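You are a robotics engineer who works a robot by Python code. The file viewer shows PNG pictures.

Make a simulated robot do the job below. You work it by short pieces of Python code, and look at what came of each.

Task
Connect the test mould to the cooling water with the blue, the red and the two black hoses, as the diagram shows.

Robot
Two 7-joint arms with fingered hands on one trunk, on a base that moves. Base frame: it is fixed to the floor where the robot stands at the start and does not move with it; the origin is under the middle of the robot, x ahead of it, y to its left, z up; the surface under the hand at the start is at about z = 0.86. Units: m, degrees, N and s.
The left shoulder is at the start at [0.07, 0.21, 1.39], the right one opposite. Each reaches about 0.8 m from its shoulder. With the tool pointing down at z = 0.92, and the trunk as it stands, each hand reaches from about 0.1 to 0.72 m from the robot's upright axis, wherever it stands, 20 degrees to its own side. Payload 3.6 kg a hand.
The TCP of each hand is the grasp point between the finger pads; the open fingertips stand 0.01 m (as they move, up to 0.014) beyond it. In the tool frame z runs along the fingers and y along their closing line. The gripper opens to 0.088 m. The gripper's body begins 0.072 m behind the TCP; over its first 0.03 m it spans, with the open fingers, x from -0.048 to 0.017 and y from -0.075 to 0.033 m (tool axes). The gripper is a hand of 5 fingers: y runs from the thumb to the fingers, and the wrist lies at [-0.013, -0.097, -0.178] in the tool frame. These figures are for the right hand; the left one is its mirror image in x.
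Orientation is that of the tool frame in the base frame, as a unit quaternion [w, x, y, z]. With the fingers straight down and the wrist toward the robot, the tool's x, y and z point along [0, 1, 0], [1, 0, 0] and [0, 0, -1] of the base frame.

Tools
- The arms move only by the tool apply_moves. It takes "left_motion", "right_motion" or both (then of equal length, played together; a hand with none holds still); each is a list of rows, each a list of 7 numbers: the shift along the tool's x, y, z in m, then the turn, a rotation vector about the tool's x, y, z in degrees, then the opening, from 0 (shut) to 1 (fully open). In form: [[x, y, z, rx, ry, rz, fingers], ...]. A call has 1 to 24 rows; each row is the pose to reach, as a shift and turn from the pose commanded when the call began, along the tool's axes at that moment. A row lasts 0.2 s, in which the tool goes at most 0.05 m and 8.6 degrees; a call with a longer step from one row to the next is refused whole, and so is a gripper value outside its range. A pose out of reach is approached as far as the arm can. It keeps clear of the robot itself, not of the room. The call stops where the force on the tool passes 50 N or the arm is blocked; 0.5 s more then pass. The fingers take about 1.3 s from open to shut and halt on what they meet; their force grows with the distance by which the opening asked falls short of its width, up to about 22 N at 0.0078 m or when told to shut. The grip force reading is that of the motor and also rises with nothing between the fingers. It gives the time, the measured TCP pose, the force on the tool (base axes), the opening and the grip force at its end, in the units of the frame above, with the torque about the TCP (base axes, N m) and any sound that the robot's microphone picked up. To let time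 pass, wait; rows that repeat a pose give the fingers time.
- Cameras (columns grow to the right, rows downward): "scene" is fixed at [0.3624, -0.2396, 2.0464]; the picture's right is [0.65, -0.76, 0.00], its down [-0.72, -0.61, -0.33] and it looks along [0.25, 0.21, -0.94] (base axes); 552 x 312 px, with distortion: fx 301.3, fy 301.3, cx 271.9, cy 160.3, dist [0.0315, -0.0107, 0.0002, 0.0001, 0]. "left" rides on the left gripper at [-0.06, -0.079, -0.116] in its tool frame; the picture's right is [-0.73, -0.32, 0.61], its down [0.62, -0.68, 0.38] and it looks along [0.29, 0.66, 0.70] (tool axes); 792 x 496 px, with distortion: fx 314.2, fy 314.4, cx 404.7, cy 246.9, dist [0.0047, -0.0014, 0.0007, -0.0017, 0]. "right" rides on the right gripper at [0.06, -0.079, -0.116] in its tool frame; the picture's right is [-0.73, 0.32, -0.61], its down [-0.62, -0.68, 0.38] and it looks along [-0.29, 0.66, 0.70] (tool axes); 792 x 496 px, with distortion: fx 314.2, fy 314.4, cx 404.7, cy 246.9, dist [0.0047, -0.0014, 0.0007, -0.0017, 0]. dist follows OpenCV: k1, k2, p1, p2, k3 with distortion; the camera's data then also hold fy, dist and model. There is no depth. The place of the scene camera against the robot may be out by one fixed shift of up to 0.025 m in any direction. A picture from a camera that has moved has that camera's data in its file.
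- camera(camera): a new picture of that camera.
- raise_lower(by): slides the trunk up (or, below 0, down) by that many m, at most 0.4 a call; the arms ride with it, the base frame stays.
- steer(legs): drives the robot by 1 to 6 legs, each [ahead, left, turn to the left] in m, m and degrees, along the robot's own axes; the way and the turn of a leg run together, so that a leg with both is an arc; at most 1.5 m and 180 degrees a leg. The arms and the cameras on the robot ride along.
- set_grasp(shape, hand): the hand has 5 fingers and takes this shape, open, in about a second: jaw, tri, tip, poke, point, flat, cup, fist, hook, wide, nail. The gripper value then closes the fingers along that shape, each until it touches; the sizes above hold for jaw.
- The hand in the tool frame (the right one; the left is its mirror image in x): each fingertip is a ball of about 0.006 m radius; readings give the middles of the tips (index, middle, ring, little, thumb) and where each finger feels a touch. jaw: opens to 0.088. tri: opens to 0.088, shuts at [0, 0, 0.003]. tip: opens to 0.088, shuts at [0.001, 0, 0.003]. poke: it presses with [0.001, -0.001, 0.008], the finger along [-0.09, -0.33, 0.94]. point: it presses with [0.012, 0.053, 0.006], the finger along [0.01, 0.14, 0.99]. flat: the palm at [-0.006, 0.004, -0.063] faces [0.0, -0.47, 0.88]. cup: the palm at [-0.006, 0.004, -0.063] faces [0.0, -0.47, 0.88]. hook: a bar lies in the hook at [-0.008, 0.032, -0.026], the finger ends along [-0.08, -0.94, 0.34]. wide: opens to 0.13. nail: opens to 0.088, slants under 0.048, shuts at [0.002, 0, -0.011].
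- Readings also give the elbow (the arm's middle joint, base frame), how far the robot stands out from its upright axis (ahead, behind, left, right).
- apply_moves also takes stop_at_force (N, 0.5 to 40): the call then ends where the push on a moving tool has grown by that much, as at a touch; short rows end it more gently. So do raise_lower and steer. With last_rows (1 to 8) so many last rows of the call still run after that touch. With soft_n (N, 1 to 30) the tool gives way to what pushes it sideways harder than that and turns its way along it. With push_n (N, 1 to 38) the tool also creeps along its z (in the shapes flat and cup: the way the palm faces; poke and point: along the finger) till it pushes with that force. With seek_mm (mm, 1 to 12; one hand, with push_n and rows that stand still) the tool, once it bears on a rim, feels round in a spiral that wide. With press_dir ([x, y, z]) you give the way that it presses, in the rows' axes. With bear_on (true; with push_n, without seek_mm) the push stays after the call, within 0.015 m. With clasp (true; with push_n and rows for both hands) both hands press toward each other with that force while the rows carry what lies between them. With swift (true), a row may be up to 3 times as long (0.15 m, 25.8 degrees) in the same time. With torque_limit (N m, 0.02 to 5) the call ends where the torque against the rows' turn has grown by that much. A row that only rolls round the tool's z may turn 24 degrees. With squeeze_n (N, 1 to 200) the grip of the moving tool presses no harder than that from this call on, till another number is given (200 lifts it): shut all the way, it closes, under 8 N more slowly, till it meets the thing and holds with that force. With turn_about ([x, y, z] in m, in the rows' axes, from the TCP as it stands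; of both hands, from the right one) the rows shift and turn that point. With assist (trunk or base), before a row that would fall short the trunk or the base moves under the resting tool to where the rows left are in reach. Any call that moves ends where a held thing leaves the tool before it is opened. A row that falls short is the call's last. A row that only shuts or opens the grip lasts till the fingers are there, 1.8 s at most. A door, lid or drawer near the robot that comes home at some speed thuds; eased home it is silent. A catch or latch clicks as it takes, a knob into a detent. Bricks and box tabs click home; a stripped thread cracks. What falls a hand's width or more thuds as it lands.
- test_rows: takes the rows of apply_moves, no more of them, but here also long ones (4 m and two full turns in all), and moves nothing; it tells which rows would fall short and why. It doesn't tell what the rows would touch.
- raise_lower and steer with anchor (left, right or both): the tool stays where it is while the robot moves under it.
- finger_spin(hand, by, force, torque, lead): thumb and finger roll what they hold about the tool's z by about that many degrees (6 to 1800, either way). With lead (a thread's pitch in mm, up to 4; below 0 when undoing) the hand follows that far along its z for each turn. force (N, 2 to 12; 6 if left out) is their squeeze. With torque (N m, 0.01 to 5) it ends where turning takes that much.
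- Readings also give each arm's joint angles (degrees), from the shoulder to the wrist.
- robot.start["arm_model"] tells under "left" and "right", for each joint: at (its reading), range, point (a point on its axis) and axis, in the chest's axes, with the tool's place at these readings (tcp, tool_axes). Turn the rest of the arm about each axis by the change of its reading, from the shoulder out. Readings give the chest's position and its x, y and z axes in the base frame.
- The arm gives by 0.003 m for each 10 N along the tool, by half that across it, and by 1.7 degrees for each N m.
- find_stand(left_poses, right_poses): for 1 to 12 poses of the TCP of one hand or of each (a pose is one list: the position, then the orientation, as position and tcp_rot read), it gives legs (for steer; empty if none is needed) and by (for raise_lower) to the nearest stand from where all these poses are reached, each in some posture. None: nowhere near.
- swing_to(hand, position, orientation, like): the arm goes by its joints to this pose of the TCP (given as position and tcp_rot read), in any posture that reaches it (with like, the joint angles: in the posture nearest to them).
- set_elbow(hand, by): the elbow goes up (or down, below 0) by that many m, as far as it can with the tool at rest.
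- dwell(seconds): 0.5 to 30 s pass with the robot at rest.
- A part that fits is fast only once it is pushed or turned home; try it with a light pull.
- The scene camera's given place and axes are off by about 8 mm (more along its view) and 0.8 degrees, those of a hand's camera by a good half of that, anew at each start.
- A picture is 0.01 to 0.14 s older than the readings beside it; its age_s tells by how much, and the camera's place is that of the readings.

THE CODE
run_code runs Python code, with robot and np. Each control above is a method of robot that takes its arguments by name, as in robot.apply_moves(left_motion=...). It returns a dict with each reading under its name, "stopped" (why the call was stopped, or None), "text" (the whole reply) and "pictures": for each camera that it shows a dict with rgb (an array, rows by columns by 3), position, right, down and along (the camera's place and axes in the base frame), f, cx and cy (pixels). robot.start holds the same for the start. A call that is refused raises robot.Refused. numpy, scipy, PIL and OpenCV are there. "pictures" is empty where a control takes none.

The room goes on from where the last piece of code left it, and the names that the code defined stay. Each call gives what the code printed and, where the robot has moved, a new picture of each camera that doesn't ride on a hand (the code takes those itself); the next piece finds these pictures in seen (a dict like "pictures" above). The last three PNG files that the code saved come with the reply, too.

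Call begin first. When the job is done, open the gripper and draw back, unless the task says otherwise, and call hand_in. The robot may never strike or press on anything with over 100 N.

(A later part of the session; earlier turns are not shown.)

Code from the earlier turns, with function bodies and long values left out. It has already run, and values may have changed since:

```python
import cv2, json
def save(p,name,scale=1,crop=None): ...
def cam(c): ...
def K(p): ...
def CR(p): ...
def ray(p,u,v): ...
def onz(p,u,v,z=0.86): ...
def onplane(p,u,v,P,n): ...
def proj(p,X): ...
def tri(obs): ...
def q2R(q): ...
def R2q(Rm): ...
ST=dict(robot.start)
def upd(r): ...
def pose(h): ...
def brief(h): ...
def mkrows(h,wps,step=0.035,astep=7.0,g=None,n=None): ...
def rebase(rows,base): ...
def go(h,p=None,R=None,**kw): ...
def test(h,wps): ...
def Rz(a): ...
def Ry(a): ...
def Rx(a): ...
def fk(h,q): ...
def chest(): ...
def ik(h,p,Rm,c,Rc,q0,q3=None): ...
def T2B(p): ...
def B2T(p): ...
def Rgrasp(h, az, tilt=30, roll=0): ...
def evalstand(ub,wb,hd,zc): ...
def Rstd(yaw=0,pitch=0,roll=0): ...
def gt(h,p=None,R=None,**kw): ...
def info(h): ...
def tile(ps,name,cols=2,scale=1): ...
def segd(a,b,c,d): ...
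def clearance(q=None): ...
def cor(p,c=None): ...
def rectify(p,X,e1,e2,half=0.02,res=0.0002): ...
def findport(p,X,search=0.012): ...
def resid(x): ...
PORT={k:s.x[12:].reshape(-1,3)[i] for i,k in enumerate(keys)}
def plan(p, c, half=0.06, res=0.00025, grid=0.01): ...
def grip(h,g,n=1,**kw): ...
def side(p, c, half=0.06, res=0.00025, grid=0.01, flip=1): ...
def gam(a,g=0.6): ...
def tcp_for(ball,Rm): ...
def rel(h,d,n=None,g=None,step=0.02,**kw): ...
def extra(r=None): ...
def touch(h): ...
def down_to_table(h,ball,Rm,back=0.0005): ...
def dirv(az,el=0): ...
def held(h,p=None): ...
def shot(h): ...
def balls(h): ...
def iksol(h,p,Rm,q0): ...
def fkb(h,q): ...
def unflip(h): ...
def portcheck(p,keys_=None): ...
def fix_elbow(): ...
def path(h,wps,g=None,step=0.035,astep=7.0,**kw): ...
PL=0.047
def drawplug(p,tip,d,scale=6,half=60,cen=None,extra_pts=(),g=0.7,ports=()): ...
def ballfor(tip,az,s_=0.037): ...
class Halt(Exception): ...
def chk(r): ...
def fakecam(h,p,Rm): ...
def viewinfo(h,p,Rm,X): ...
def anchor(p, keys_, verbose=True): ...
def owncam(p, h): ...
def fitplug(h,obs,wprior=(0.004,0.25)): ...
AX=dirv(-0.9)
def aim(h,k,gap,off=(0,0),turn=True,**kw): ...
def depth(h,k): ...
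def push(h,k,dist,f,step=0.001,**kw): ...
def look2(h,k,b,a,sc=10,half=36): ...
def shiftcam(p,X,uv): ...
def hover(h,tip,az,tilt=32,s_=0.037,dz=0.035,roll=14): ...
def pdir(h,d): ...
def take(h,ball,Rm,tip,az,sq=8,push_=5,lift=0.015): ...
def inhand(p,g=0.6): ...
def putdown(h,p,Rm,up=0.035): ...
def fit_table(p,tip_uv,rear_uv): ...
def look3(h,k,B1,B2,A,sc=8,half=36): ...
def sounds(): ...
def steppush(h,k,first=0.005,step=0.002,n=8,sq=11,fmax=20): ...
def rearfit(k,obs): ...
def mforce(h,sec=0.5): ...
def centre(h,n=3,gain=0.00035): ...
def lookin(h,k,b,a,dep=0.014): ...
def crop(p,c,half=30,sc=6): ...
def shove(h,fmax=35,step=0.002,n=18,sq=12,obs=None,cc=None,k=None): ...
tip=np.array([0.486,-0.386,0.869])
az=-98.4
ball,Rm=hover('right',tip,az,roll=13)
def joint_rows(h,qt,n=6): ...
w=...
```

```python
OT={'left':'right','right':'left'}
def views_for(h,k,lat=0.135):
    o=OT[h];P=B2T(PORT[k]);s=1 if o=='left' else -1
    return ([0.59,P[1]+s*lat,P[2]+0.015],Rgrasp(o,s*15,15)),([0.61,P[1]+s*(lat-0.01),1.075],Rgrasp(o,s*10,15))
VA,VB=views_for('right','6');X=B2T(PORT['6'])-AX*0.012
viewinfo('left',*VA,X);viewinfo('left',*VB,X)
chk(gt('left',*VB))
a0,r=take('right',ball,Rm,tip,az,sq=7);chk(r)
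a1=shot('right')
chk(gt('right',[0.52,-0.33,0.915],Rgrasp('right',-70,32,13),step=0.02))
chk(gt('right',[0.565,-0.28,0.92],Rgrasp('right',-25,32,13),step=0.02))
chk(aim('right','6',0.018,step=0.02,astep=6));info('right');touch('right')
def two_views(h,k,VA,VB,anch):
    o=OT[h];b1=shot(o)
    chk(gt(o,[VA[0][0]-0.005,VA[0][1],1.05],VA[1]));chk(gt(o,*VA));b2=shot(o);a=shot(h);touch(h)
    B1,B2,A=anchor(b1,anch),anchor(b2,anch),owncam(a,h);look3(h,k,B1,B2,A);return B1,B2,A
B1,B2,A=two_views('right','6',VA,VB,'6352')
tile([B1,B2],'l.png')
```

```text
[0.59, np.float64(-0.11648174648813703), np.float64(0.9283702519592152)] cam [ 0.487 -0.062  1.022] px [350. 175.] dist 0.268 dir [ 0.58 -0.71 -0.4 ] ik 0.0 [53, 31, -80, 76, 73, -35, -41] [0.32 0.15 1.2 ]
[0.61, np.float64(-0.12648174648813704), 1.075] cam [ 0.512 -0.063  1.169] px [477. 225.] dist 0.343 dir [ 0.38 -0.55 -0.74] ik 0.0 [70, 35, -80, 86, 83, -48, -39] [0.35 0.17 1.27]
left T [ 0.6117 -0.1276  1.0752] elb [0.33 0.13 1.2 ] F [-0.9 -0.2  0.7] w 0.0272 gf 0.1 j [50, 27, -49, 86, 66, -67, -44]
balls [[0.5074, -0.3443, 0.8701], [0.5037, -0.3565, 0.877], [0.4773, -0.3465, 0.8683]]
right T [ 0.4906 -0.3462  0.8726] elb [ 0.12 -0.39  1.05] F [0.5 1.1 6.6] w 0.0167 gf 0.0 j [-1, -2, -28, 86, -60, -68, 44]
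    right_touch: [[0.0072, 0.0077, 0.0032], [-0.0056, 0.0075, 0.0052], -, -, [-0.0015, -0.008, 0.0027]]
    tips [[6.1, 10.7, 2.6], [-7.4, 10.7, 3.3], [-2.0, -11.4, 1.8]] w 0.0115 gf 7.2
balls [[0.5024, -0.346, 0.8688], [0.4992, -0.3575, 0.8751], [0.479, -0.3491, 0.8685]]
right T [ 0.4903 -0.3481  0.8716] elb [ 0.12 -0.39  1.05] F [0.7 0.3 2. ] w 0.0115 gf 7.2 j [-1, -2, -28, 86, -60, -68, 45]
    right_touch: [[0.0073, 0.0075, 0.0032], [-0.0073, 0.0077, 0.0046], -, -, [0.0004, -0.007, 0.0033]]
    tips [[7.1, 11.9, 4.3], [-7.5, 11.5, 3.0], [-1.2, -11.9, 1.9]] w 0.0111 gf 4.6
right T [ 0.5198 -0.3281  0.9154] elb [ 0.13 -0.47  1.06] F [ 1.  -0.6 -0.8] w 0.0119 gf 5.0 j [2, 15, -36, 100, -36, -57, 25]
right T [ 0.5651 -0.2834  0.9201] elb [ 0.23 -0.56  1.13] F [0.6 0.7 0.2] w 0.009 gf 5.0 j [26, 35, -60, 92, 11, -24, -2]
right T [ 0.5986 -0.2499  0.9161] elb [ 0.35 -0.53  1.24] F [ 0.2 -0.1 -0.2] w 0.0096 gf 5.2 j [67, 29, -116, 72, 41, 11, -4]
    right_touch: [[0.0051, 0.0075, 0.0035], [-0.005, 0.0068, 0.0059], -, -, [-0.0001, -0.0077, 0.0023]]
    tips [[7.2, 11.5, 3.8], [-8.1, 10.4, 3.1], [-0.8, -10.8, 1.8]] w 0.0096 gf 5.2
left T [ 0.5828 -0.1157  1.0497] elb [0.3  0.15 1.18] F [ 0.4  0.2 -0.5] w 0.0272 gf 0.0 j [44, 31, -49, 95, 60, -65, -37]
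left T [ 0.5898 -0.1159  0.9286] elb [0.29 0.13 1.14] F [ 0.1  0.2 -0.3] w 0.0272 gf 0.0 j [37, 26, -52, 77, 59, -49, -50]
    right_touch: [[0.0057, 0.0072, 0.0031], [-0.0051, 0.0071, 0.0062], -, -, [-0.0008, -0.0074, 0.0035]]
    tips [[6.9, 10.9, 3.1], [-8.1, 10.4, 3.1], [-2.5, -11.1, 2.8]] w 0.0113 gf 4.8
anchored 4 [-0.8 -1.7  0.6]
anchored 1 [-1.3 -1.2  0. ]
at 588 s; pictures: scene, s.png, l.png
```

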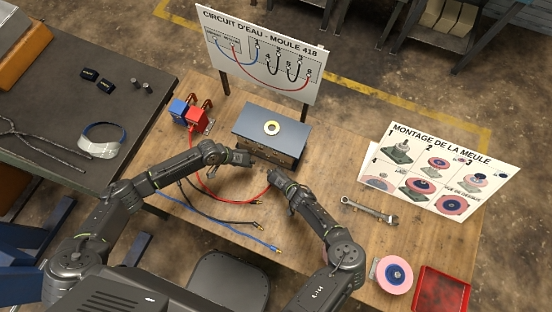

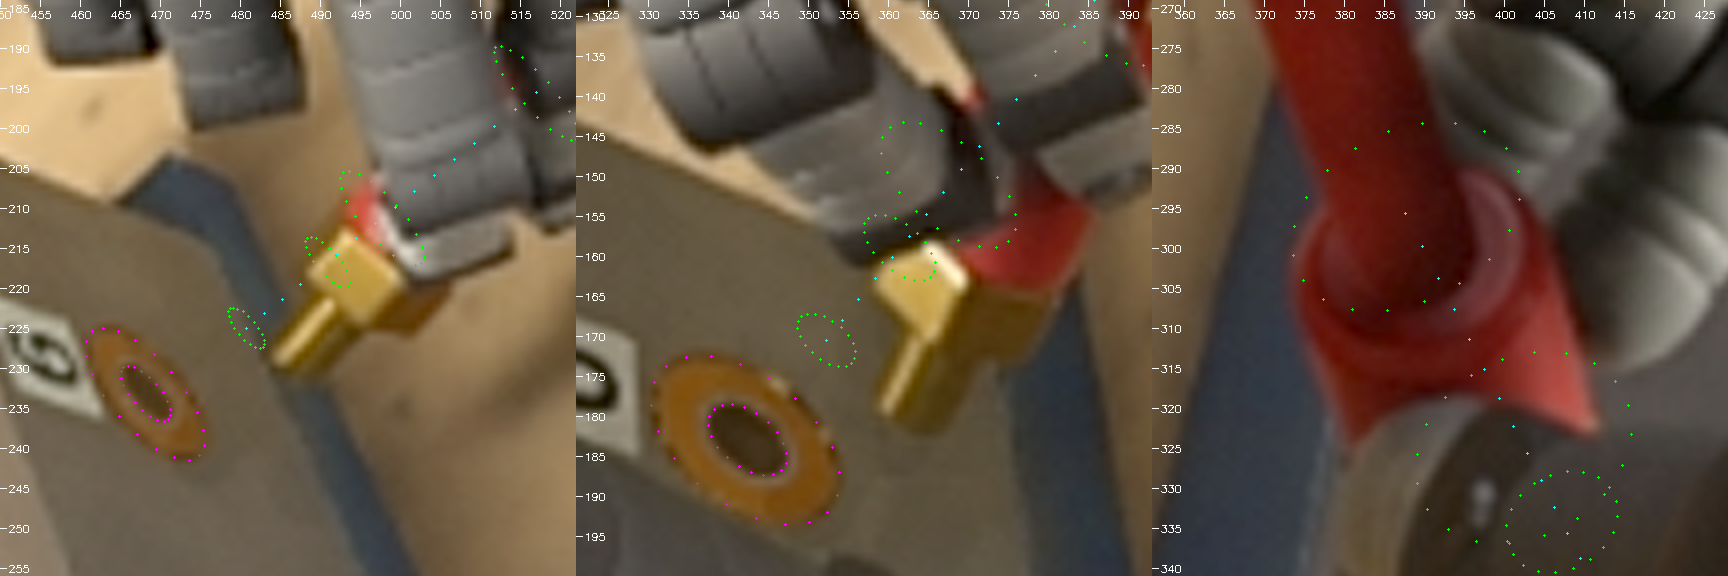

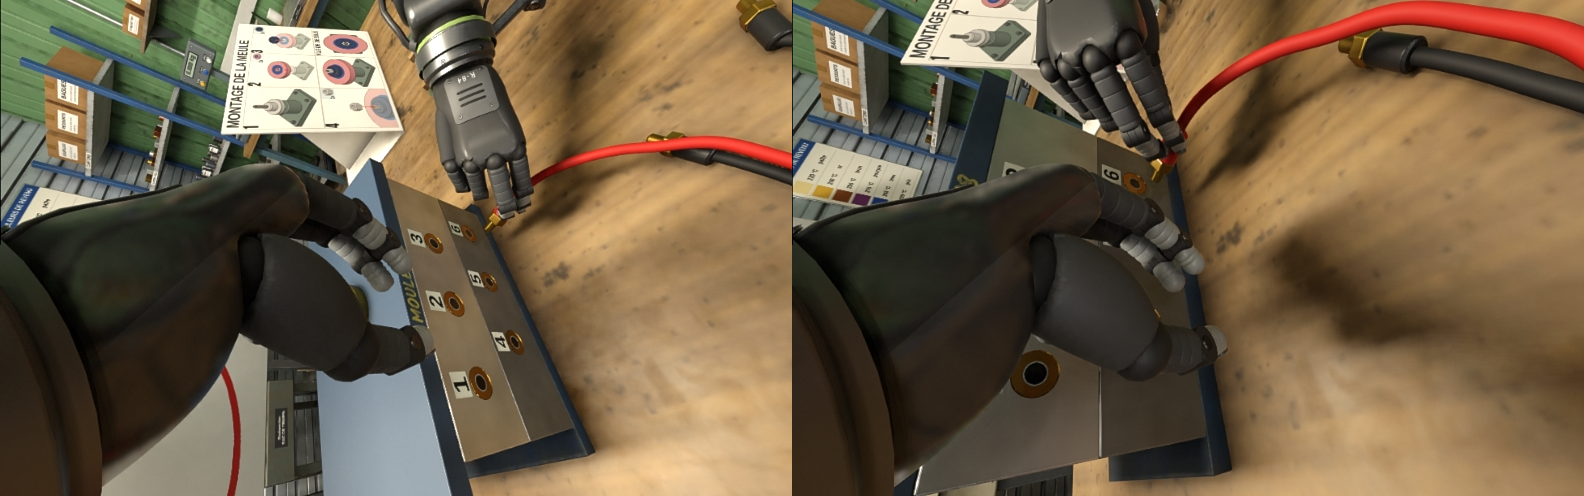

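```python
fitplug('right',[(B1,0,(486.5,229),0.6),(B1,0.0135,(494.3,221.3),0.9),(B2,0,(362.8,180),0.6),(B2,0.0135,(367.7,169.5),0.9),(A,PL,(388,302),1.0)],wprior=(0.004,0.4))
chk(aim('right','6',0.012));info('right');touch('right')
b2=shot('left');a=shot('right');B2,A=anchor(b2,'6352'),owncam(a,'right');look2('right','6',B2,a)
```

```text
res [-0.8  2.8 -0.9  1.   0.5 -1.1  0.9 -2.4  0.  -0.3 -0.4 -0.1  1.3 -0.6  0. ] sd [0.4 1.1 0.8 0.9 2.1]
tip [ 0.6402 -0.2485  0.9022] az 1.3 el -13.0 grip point in tool [-1.2  0.2  8.3]
right T [ 0.5999 -0.2505  0.9173] elb [ 0.3  -0.55  1.17] F [-0.5  0.4 -1. ] w 0.0095 gf 5.3 j [46, 33, -87, 76, 32, 4, -26]
    right_touch: [[0.0067, 0.0074, 0.0029], [-0.0052, 0.0087, 0.0073], -, -, [-0.0004, -0.0057, 0.0032]]
    tips [[8.4, 10.4, 3.7], [-7.9, 9.7, 1.8], [-2.5, -11.1, 2.8]] w 0.0095 gf 5.3
anchored 1 [-1.3 -1.1 -0.1]
at 590 s; pictures: scene, s.png
```

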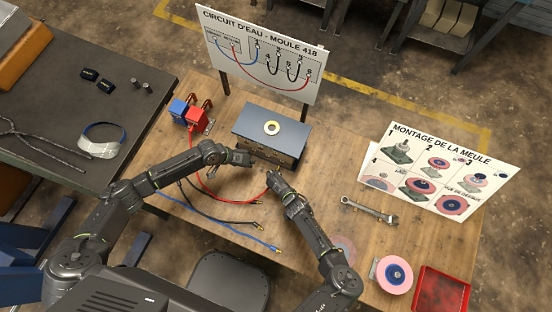

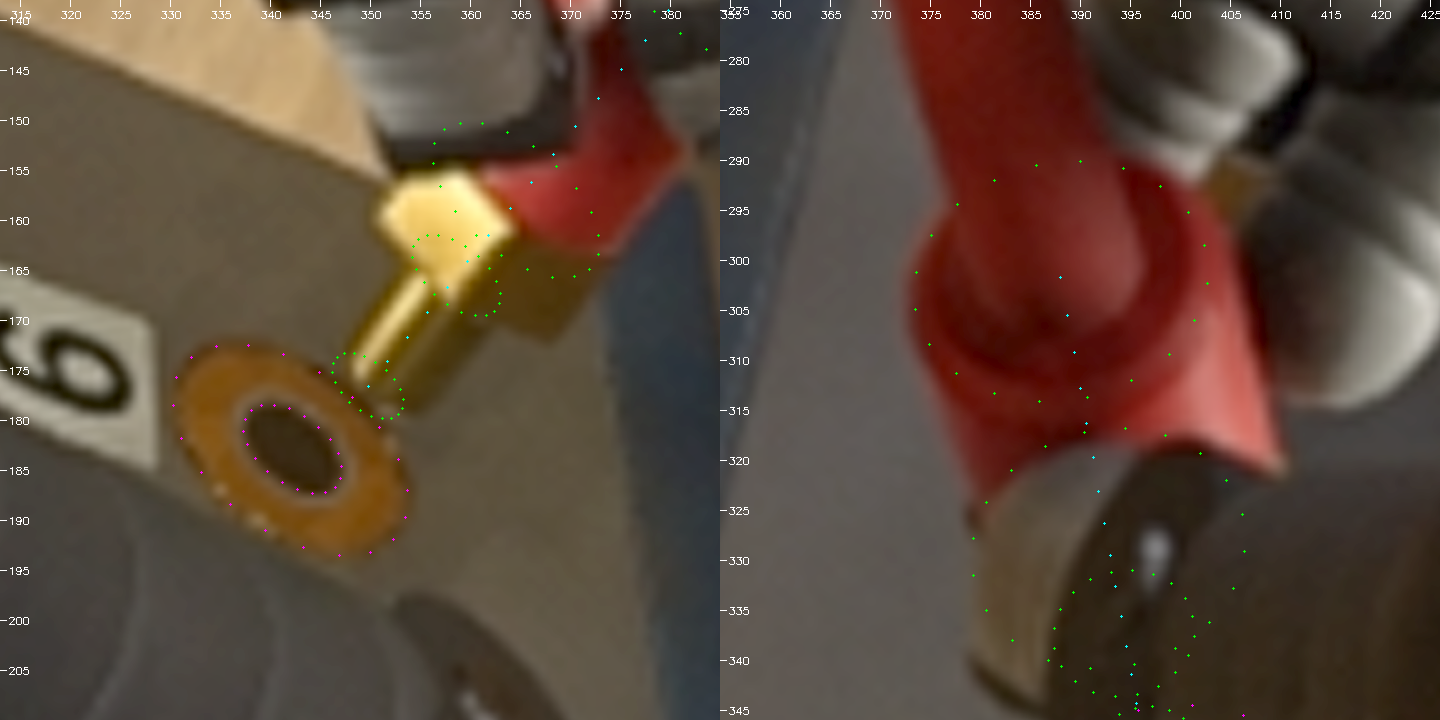

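```python
chk(gt('left',[VA[0][0]-0.005,VA[0][1],1.05],VA[1]));chk(gt('left',*VB));b1=shot('left');a=shot('right');touch('right')
B1,A=anchor(b1,'6352'),owncam(a,'right');look3('right','6',B1,B2,A)
```

```text
left T [ 0.585  -0.1168  1.0494] elb [0.3  0.15 1.17] F [0.2 0.  0.2] w 0.0272 gf 0.1 j [43, 31, -49, 95, 59, -64, -36]
left T [ 0.6105 -0.1276  1.0759] elb [0.32 0.13 1.19] F [ 0.8 -0.8 -0.2] w 0.0272 gf 0.0 j [50, 27, -48, 87, 66, -67, -45]
    right_touch: [[0.0078, 0.0091, 0.0032], [-0.0034, 0.0069, 0.0072], -, -, [0.0012, -0.0071, 0.0022]]
    tips [[7.0, 10.6, 2.8], [-8.8, 10.0, 3.2], [-1.1, -11.9, 1.5]] w 0.0116 gf 3.2
anchored 4 [-1.  -0.2 -0.6]
at 592 s; pictures: scene, s.png
```

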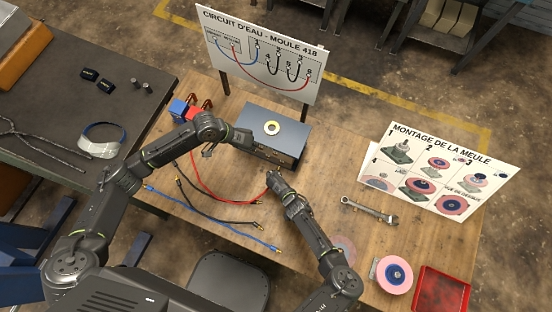

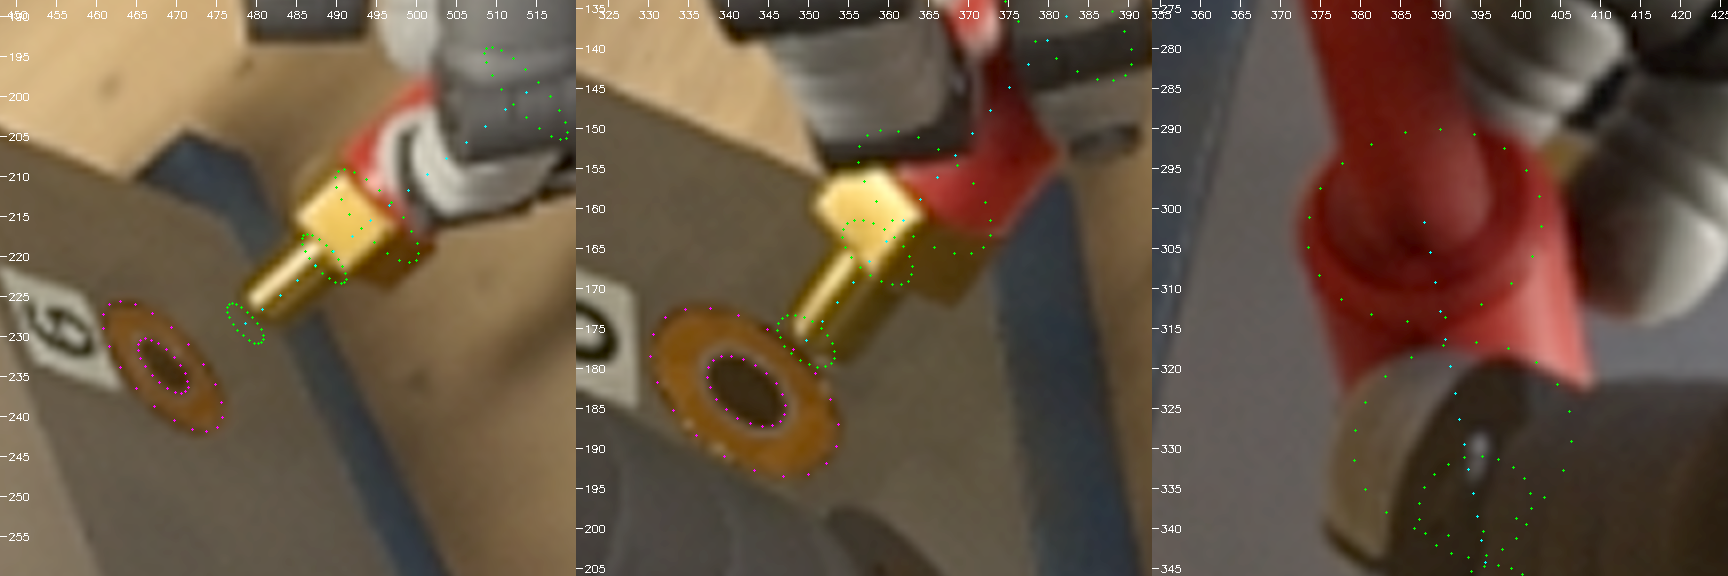

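```python
fitplug('right',[(B1,0,(481,226),0.6),(B1,0.0135,(489.5,219),0.9),(B2,0,(352,176.8),0.6),(B2,0.0135,(359.3,166),0.9),(A,PL,(387.5,301),1.5)],wprior=(0.008,0.4))
chk(aim('right','6',0.008));chk(aim('right','6',0.003,turn=False,stop_at_force=2));depth('right','6');touch('right')
b1=shot('left');a=shot('right');B1=anchor(b1,'352');look2('right','6',B1,a)
```

```text
res [-1.1  2.9  0.1  0.8  0.3 -1.7  1.1 -1.3  0.2 -0.1  0.1 -0.1 -0.1 -0.1  0. ] sd [0.3 1.2 0.9 1.1 2.1]
tip [ 0.6403 -0.2498  0.9099] az -0.7 el -1.8 grip point in tool [-0.1 -0.3  7.4]
depth mm -4.8 lateral [1.1 0.6] F [0.1 0.6 0. ]
    right_touch: [[0.0071, 0.0089, 0.0024], [-0.003, 0.0069, 0.0067], -, -, [0.0007, -0.0069, 0.0025]]
    tips [[7.0, 10.6, 2.8], [-8.8, 10.0, 3.2], [-1.1, -11.9, 1.5]] w 0.0116 gf 2.8
anchored 3 [-1.  -0.1 -0.7]
at 594 s; pictures: scene, s.png
```

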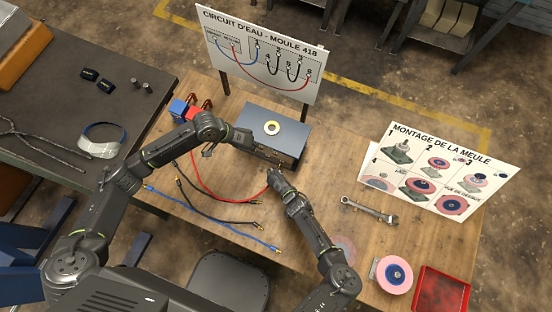

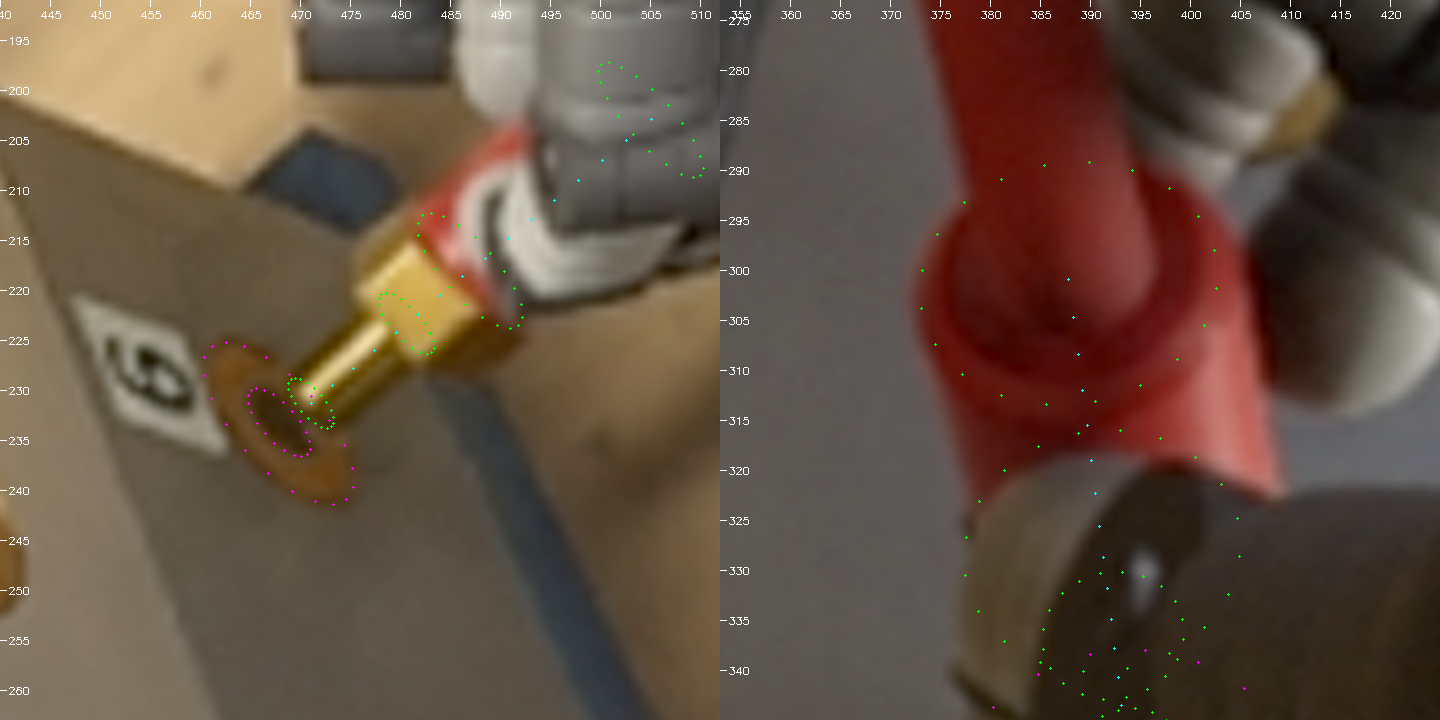

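```python
def insert(h,k,first=0.006,step=0.002,n=9,sq=10,fmax=15,dmax=0.017,obs=True):
    o=OT[h];ims=[];cc=B2T(PORT[k])-AX*0.012
    r=rel(h,AX*first,step=0.002,stop_at_force=4);depth(h,k)
    if r['stopped']: return r,ims
    lat=np.zeros(3)
    for i in range(n):
        r=rel(h,AX*step+lat,n=1,squeeze_n=sq);snd=sounds();depth(h,k);print('     w',ST[h+'_grip_width'],'gf',ST[h+'_grip_force'],snd)
        F=B2T(ST[h+'_force']);l=F-AX*(F@AX);lat=np.clip(l*0.00025,-0.001,0.001) if np.linalg.norm(l)>1.2 else np.zeros(3)
        if obs: ims.append(crop(shot(o),cc,25,6))
        if r['stopped'] or snd or -F[0]>fmax or (held(h)[0]-B2T(PORT[k]))@AX>dmax: break
    return r,ims
r,ims=insert('right','6',first=0.007)
if ims: tile(ims,'l.png',5)
b1=shot('left');a=shot('right');look2('right','6',b1,a)
```

```text
depth mm 2.7 lateral [1.7 0.2] F [-1.8  0.2 -1.2]
depth mm 5.3 lateral [0.3 1.3] F [-2.5 -0.1  0.5]
     w 0.0119 gf 10.3 []
STOPPED stopped in row 1 (right hand): the held thing left the tool; the commanded pose is now the measured one
depth mm 8.3 lateral [0.2 1.4] F [0.5 0.3 0. ]
     w 0.0 gf 3.1 []
at 597 s; pictures: scene, l.png, s.png
```

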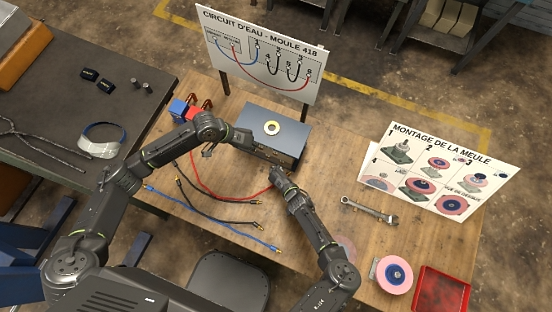

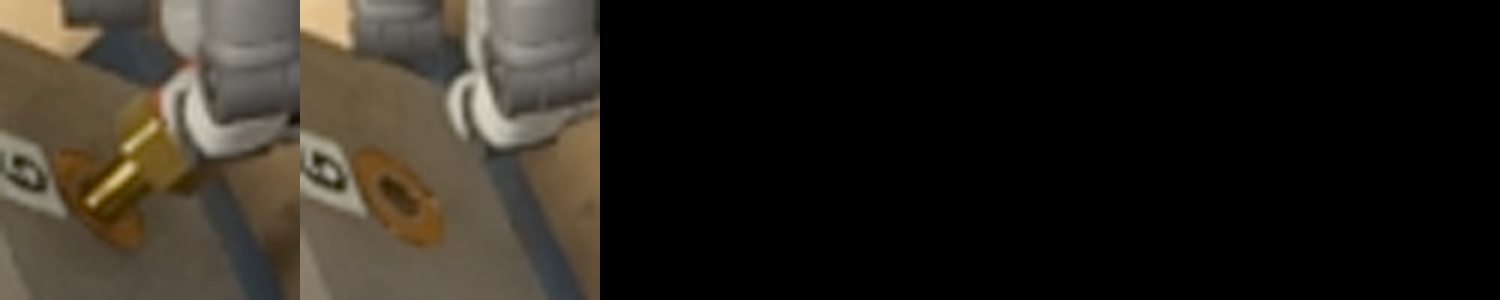

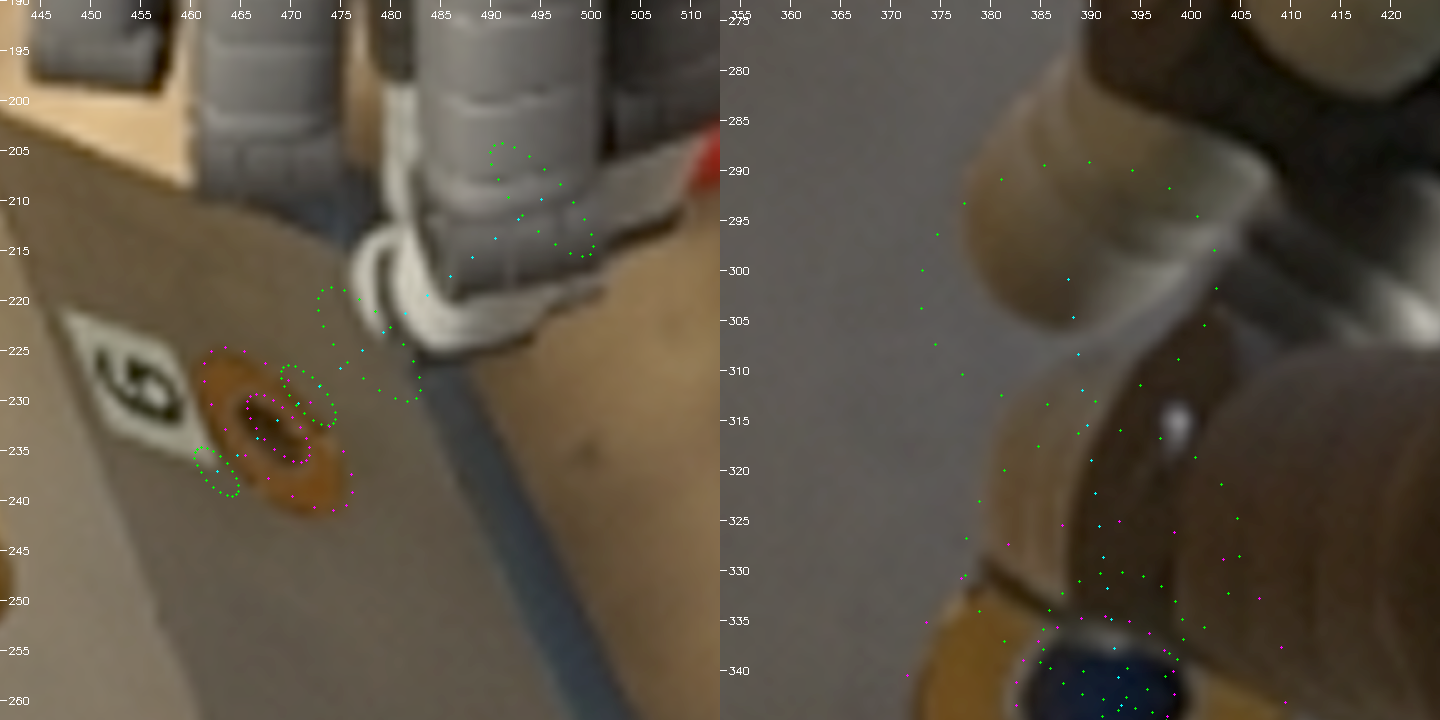

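```python
rel('right',[-0.03,0,0.03])
upd(robot.set_grasp(shape='nail',hand='right'));print(ST['right_fingertips'])
gt('right',[0.57,-0.26,0.96],Rgrasp('right',-20,25))
gt('left',[0.56,-0.10,1.0],Rgrasp('left',0,25))
ims=[]
for g_ in (0.45,0.3,0.16):
    grip('right',g_,squeeze_n=6);print(g_,ST['right_grip_width'],ST['right_fingertips']);b=shot('right');a=shot('left')
    ims+=[gam(cv2.resize(b['rgb'][200:400,300:500],None,fx=2.5,fy=2.5,interpolation=cv2.INTER_CUBIC))]
grip('right',0.32);b=shot('right')
tile(ims,'l.png',3);save(plan(b,[0.61,-0.26,0.869],0.07,0.0002),'s.png');info('right')
```

```text
[[0.0013, 0.0482, 0.0021], [-0.0064, -0.0042, -0.0371], [-0.0202, -0.0057, -0.0492], [-0.0301, -0.0063, -0.0527], [0.0004, -0.0446, 0.0014]]
right T [ 0.5693 -0.2608  0.9617] elb [ 0.3  -0.56  1.18] F [-0.1  0.   0. ] w 0.0386 gf 0.1 j [46, 35, -73, 95, 36, -42, -12]
left T [ 0.5592 -0.0991  0.9992] elb [0.26 0.18 1.16] F [-1.2  0.2  0.2] w 0.0272 gf 0.0 j [35, 37, -50, 97, 64, -54, -60]
0.45 0.0401 [[0.0017, 0.0257, -0.0101], [-0.0078, -0.0044, -0.0401], [-0.0203, -0.0056, -0.0468], [-0.0309, -0.0071, -0.0517], [0.0007, -0.0261, -0.0118]]
0.3 0.0262 [[0.0021, 0.0185, -0.0106], [-0.0076, -0.0027, -0.04], [-0.0204, -0.0065, -0.0456], [-0.0303, -0.0065, -0.0506], [0.0007, -0.0194, -0.0122]]
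0.16 0.0134 [[0.0034, 0.0126, -0.0095], [-0.0067, -0.0033, -0.0384], [-0.0204, -0.0065, -0.0456], [-0.0313, -0.0074, -0.0522], [0.002, -0.0139, -0.0102]]
right T [ 0.5692 -0.2603  0.9619] elb [ 0.3  -0.56  1.18] F [-0.1 -0.1  0.6] w 0.0265 gf 0.2 j [46, 35, -73, 95, 36, -42, -12]
at 608 s; pictures: scene, l.png, s.png
```

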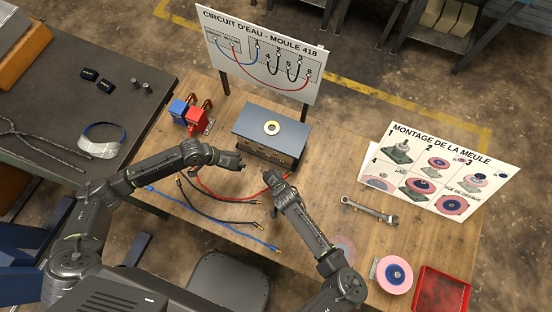

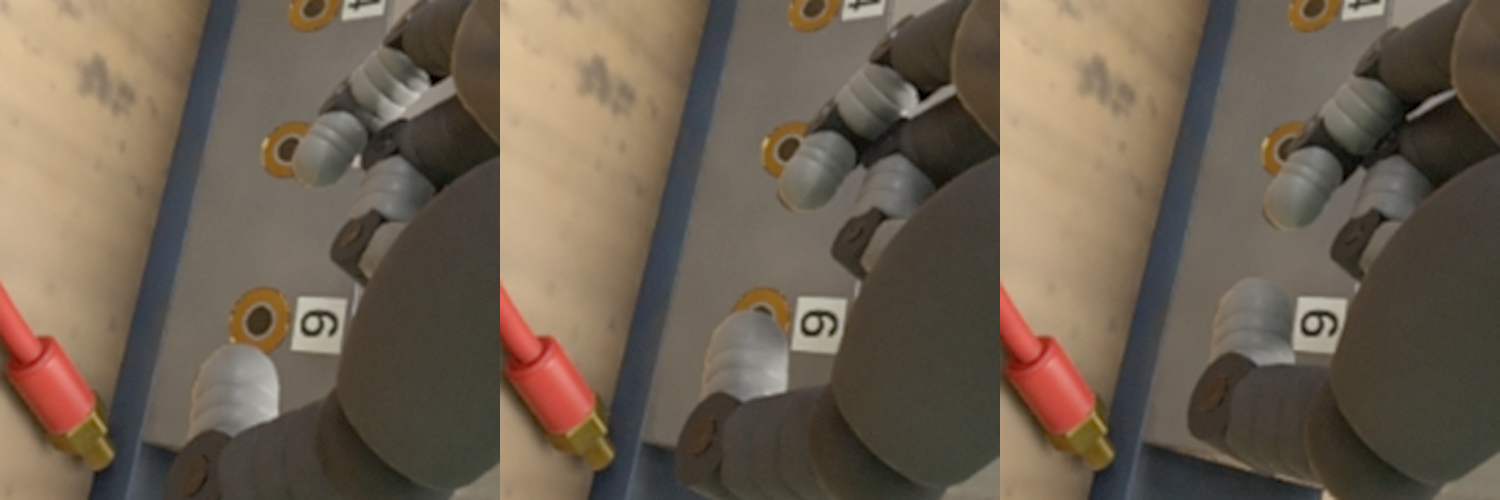

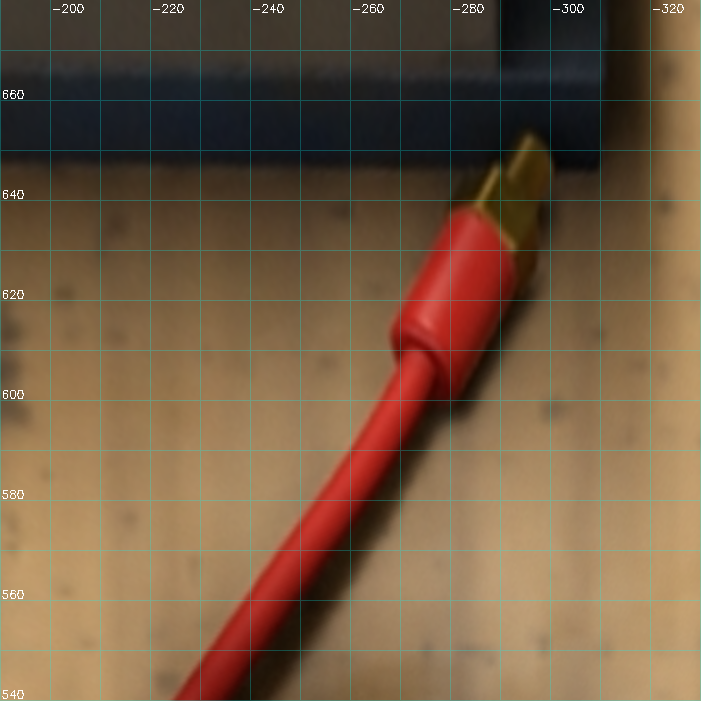

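```python
upd(robot.set_grasp(shape='tip',hand='right'));grip('right',0.32);print(ST['right_fingertips'])
tip=np.array([0.6485,-0.2965,0.869]);az=-29
ball,Rm=hover('right',tip,az,tilt=42,roll=3,s_=0.036)
b1=shot('right')
tile([drawplug(b,tip,dirv(az)),drawplug(b1,tip,dirv(az))],'s.png')
```

```text
[[-0.0003, 0.0203, 0.0028], [-0.0067, -0.0033, -0.0384], [-0.0204, -0.0065, -0.0456], [-0.0304, -0.0074, -0.0514], [0.0006, -0.0191, 0.0033]]
right T [ 0.6157 -0.2788  0.9042] elb [ 0.27 -0.51  1.12] F [ 0.2  0.2 -0.7] w 0.0292 gf 0.1 j [32, 25, -63, 80, -3, -33, 1]
at 612 s; pictures: scene, s.png
```

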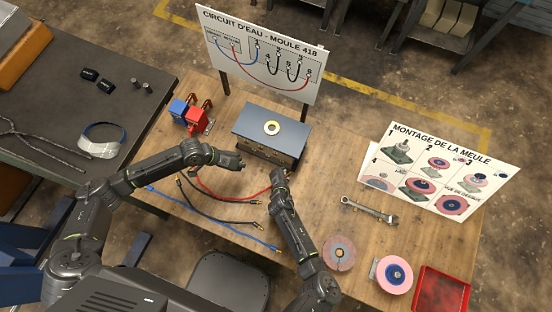

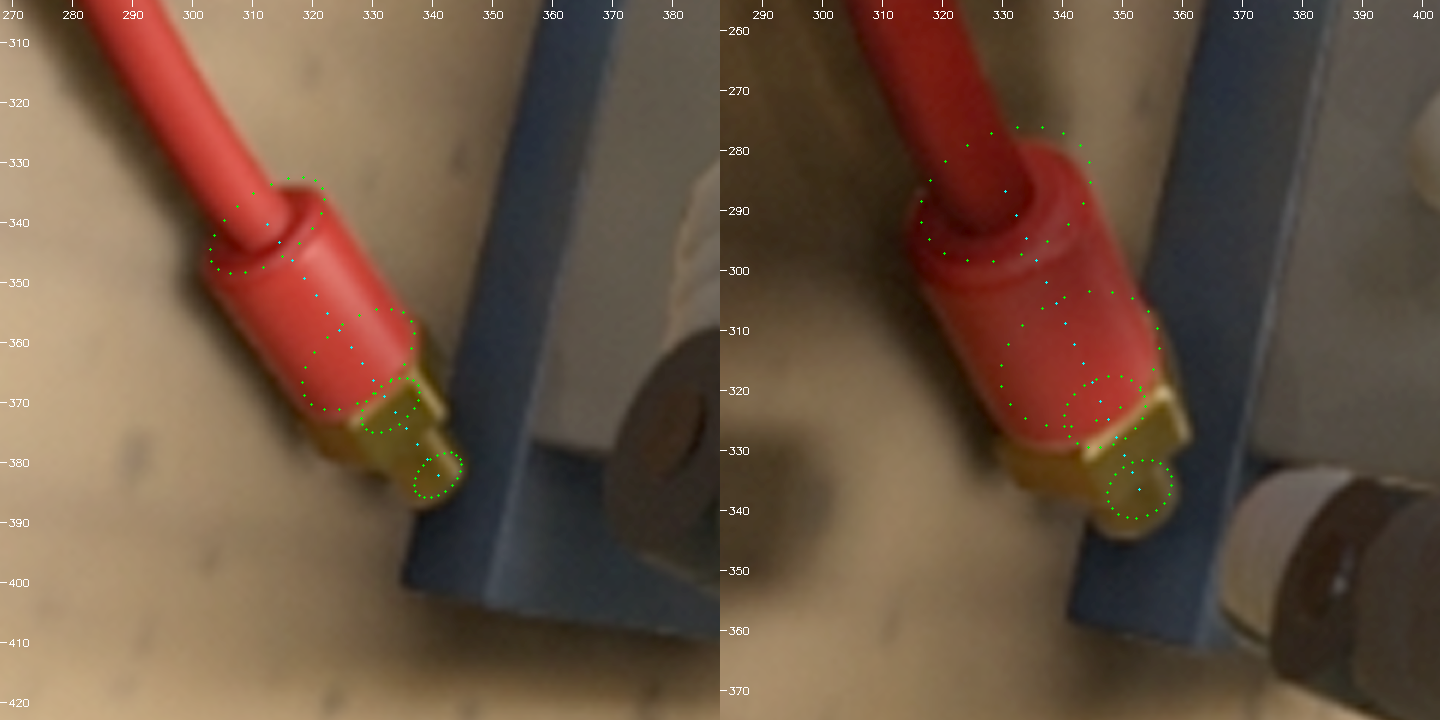

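```python
tip,az=fit_table(b1,(351.3,339),(328,289.5));print(tip,az)
ball=ballfor(tip,az,0.036)
a0,r=take('right',ball,Rm,tip,az,sq=7,push_=5);chk(r)
ims=[inhand(a0),inhand(shot('right'))]
chk(gt('right',[0.59,-0.262,0.888],Rgrasp('right',-12,42,3),step=0.01));touch('right');ims.append(inhand(shot('right')))
for sq in [10,14,18]:
    r=grip('right',0.0,n=12,squeeze_n=sq);print(sq,r['stopped']);touch('right');ims.append(inhand(shot('right')))
    if r['stopped']: break
tile(ims,'s.png',3)
```

```text
len 0.0473
[ 0.6468 -0.298   0.869 ] -28.67607023063785
balls [[0.6242, -0.2691, 0.8663], [0.5935, -0.274, 0.9022], [0.6097, -0.296, 0.8674]]
right T [ 0.6143 -0.2808  0.8687] elb [ 0.25 -0.49  1.11] F [-1.1 -0.7  4. ] w 0.0159 gf 0.0 j [29, 21, -61, 72, -10, -27, 3]
    right_touch: [[0.0009, 0.0084, 0.0036], -, -, -, [-0.0009, -0.0104, 0.0038]]
    tips [[1.0, 9.7, 2.9], [-7.2, -2.9, -44.5], [-1.1, -12.8, 2.4]] w 0.0115 gf 7.2
balls [[0.6203, -0.2704, 0.8667], [0.5906, -0.2709, 0.9067], [0.6103, -0.2907, 0.8672]]
right T [ 0.6144 -0.2784  0.869 ] elb [ 0.26 -0.49  1.11] F [-0.1  0.2  3.8] w 0.0115 gf 7.2 j [29, 21, -61, 72, -10, -27, 3]
    right_touch: [[0.0008, 0.0068, 0.0035], -, -, -, [-0.0012, -0.009, 0.0022]]
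    tips [[0.2, 10.9, 4.1], [-6.9, -3.1, -46.4], [0.3, -14.4, 2.4]] w 0.0087 gf 3.3
right T [ 0.59   -0.263   0.8875] elb [ 0.28 -0.54  1.15] F [-0.5  0.3 -0.9] w 0.0116 gf 2.7 j [38, 30, -76, 79, 7, -17, -7]
    right_touch: [[0.0, 0.0063, 0.0033], -, -, -, [-0.0013, -0.0096, 0.0023]]
    tips [[0.6, 11.0, 2.8], [-6.9, -3.1, -46.4], [-1.2, -14.0, 2.2]] w 0.0116 gf 2.7
10 None
    right_touch: [[-0.0002, 0.0072, 0.0033], -, -, -, [-0.0016, -0.0082, 0.0023]]
    tips [[0.6, 11.0, 2.8], [-6.9, -3.1, -46.4], [-1.2, -13.1, 1.6]] w 0.0115 gf 4.8
14 None
    right_touch: [[0.0002, 0.0072, 0.003], -, -, -, [-0.0013, -0.0082, 0.0016]]
    tips [[0.0, 11.9, 3.3], [-7.1, -2.0, -49.2], [-1.2, -13.1, 1.6]] w 0.011 gf 6.1
18 None
    right_touch: [[-0.0002, 0.0062, 0.004], -, -, -, [-0.0017, -0.0083, 0.0014]]
    tips [[1.1, 9.9, 3.1], [-7.1, -2.0, -49.2], [-2.0, -13.4, 2.0]] w 0.0098 gf 7.8
at 629 s; pictures: scene, s.png
```

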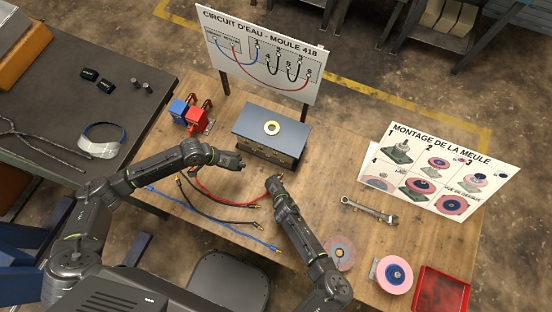

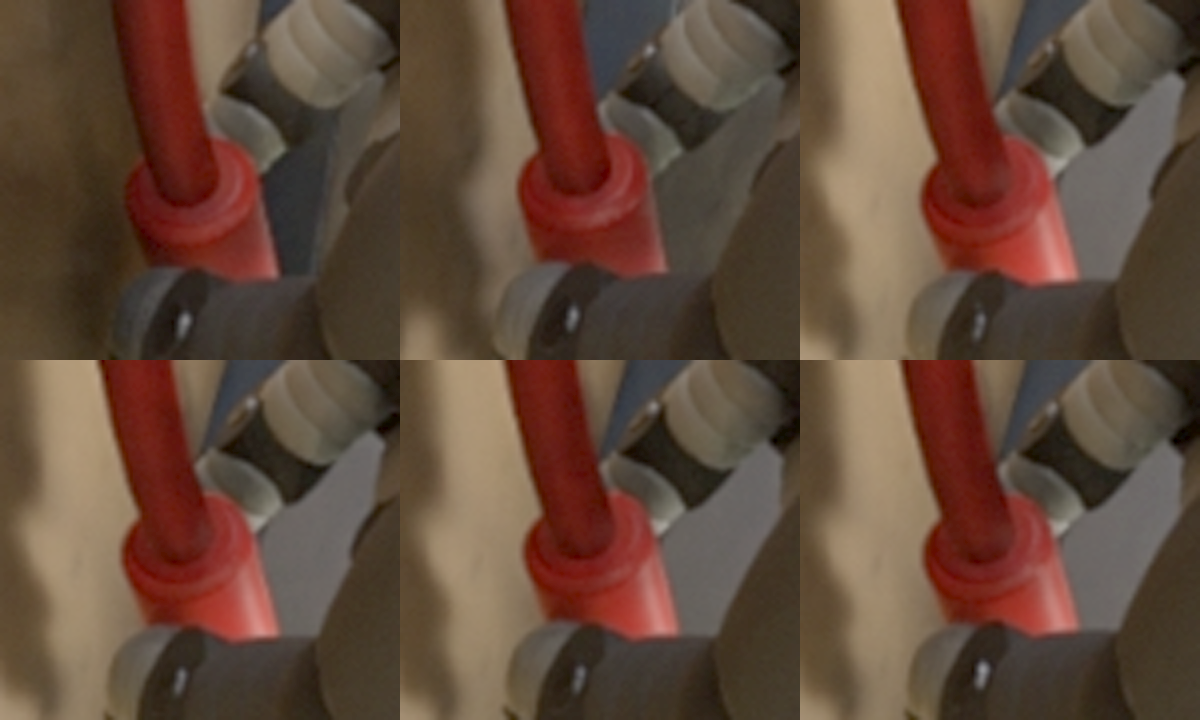

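```python
grip('right',0.0,squeeze_n=14)
chk(gt('left',[0.58,-0.11,1.06],VB[1]));chk(gt('left',*VB))
chk(aim('right','6',0.02,step=0.02,astep=6));info('right');touch('right')
B1,B2,A=two_views('right','6',VA,VB,'6352')
```

```text
left T [ 0.578  -0.111   1.0609] elb [0.3  0.16 1.18] F [-0.5  0.4 -0.1] w 0.0272 gf 0.0 j [44, 32, -48, 95, 65, -66, -43]
left T [ 0.6113 -0.1255  1.0746] elb [0.33 0.13 1.19] F [-0.2 -0.  -0.1] w 0.0272 gf 0.0 j [49, 27, -48, 87, 66, -67, -45]
right T [ 0.5963 -0.2481  0.9124] elb [ 0.32 -0.54  1.19] F [ 0.5  0.4 -0.4] w 0.0104 gf 6.7 j [53, 32, -93, 80, 21, -9, -10]
    right_touch: [[0.0012, 0.0064, 0.003], -, -, -, [0.0, -0.0086, 0.002]]
    tips [[1.5, 10.3, 3.3], [-7.1, -2.0, -49.2], [0.0, -11.9, 1.4]] w 0.0104 gf 6.7
left T [ 0.5851 -0.1158  1.0519] elb [0.3  0.15 1.18] F [0.9 0.2 0.4] w 0.0272 gf 0.0 j [44, 31, -48, 94, 60, -65, -37]
left T [ 0.5899 -0.1162  0.927 ] elb [0.28 0.13 1.14] F [-0.7 -0.4 -0.4] w 0.0272 gf 0.1 j [36, 25, -51, 77, 59, -50, -50]
    right_touch: [[-0.0006, 0.0071, 0.0026], -, -, -, [-0.0016, -0.0084, 0.0012]]
    tips [[-0.2, 11.3, 3.1], [-7.1, -2.0, -49.2], [-0.9, -13.2, 1.6]] w 0.0105 gf 6.0
anchored 4 [-0.4  0.5 -0.6]
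anchored 1 [-1.  -0.5 -0.6]
at 636 s; pictures: scene, s.png
```

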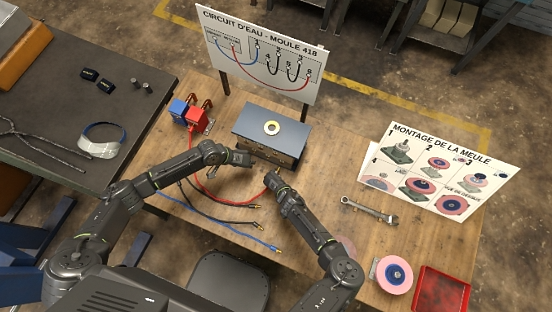

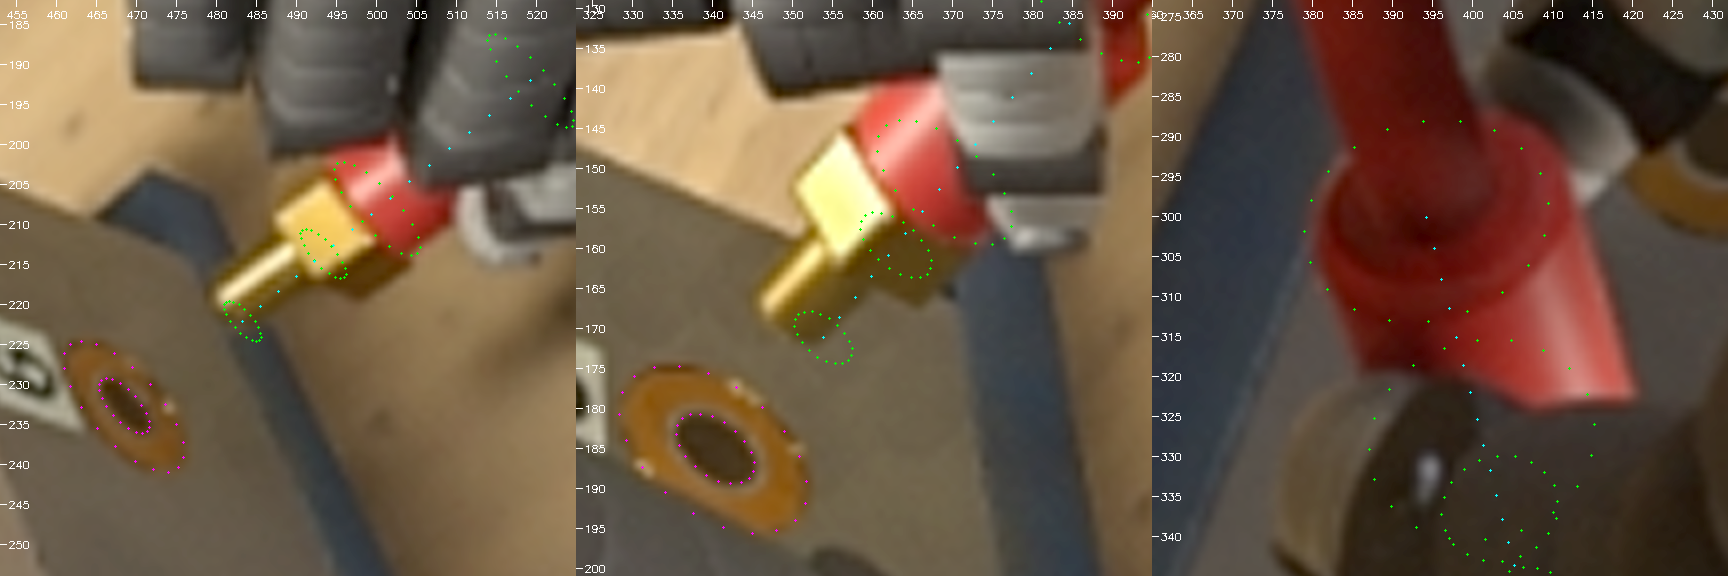

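```python
fitplug('right',[(B1,0,(482,220.3),0.6),(B1,0.0135,(491,214.8),0.9),(B2,0,(349,168.7),0.6),(B2,0.0135,(357.5,160),0.9),(A,PL,(395.5,300.5),1.5)],wprior=(0.004,0.4))
chk(aim('right','6',0.010));chk(aim('right','6',0.004,turn=False,stop_at_force=2));depth('right','6');touch('right')
b2=shot('left');a=shot('right');B2=anchor(b2,'635');look2('right','6',B2,a)
```

```text
res [-1.9  1.4  0.3 -1.8 -0.   1.   1.6 -1.7  0.1 -0.7 -0.2  0.1 -0.3  0.2 -0. ] sd [0.3 1.  1.  1.2 1.9]
tip [ 0.6338 -0.2495  0.9169] az -0.5 el 4.7 grip point in tool [-1.5 -1.2 -0.8]
depth mm -5.2 lateral [-0.6  0.6] F [-0.6 -0.3 -1. ]
    right_touch: [[-0.0001, 0.0072, 0.0026], -, -, -, [-0.0015, -0.0074, 0.0021]]
    tips [[0.6, 10.4, 3.5], [-7.1, -2.0, -49.2], [-1.7, -13.1, 2.1]] w 0.0102 gf 6.2
anchored 1 [-1.4 -1.1 -0.3]
at 638 s; pictures: scene, s.png
```

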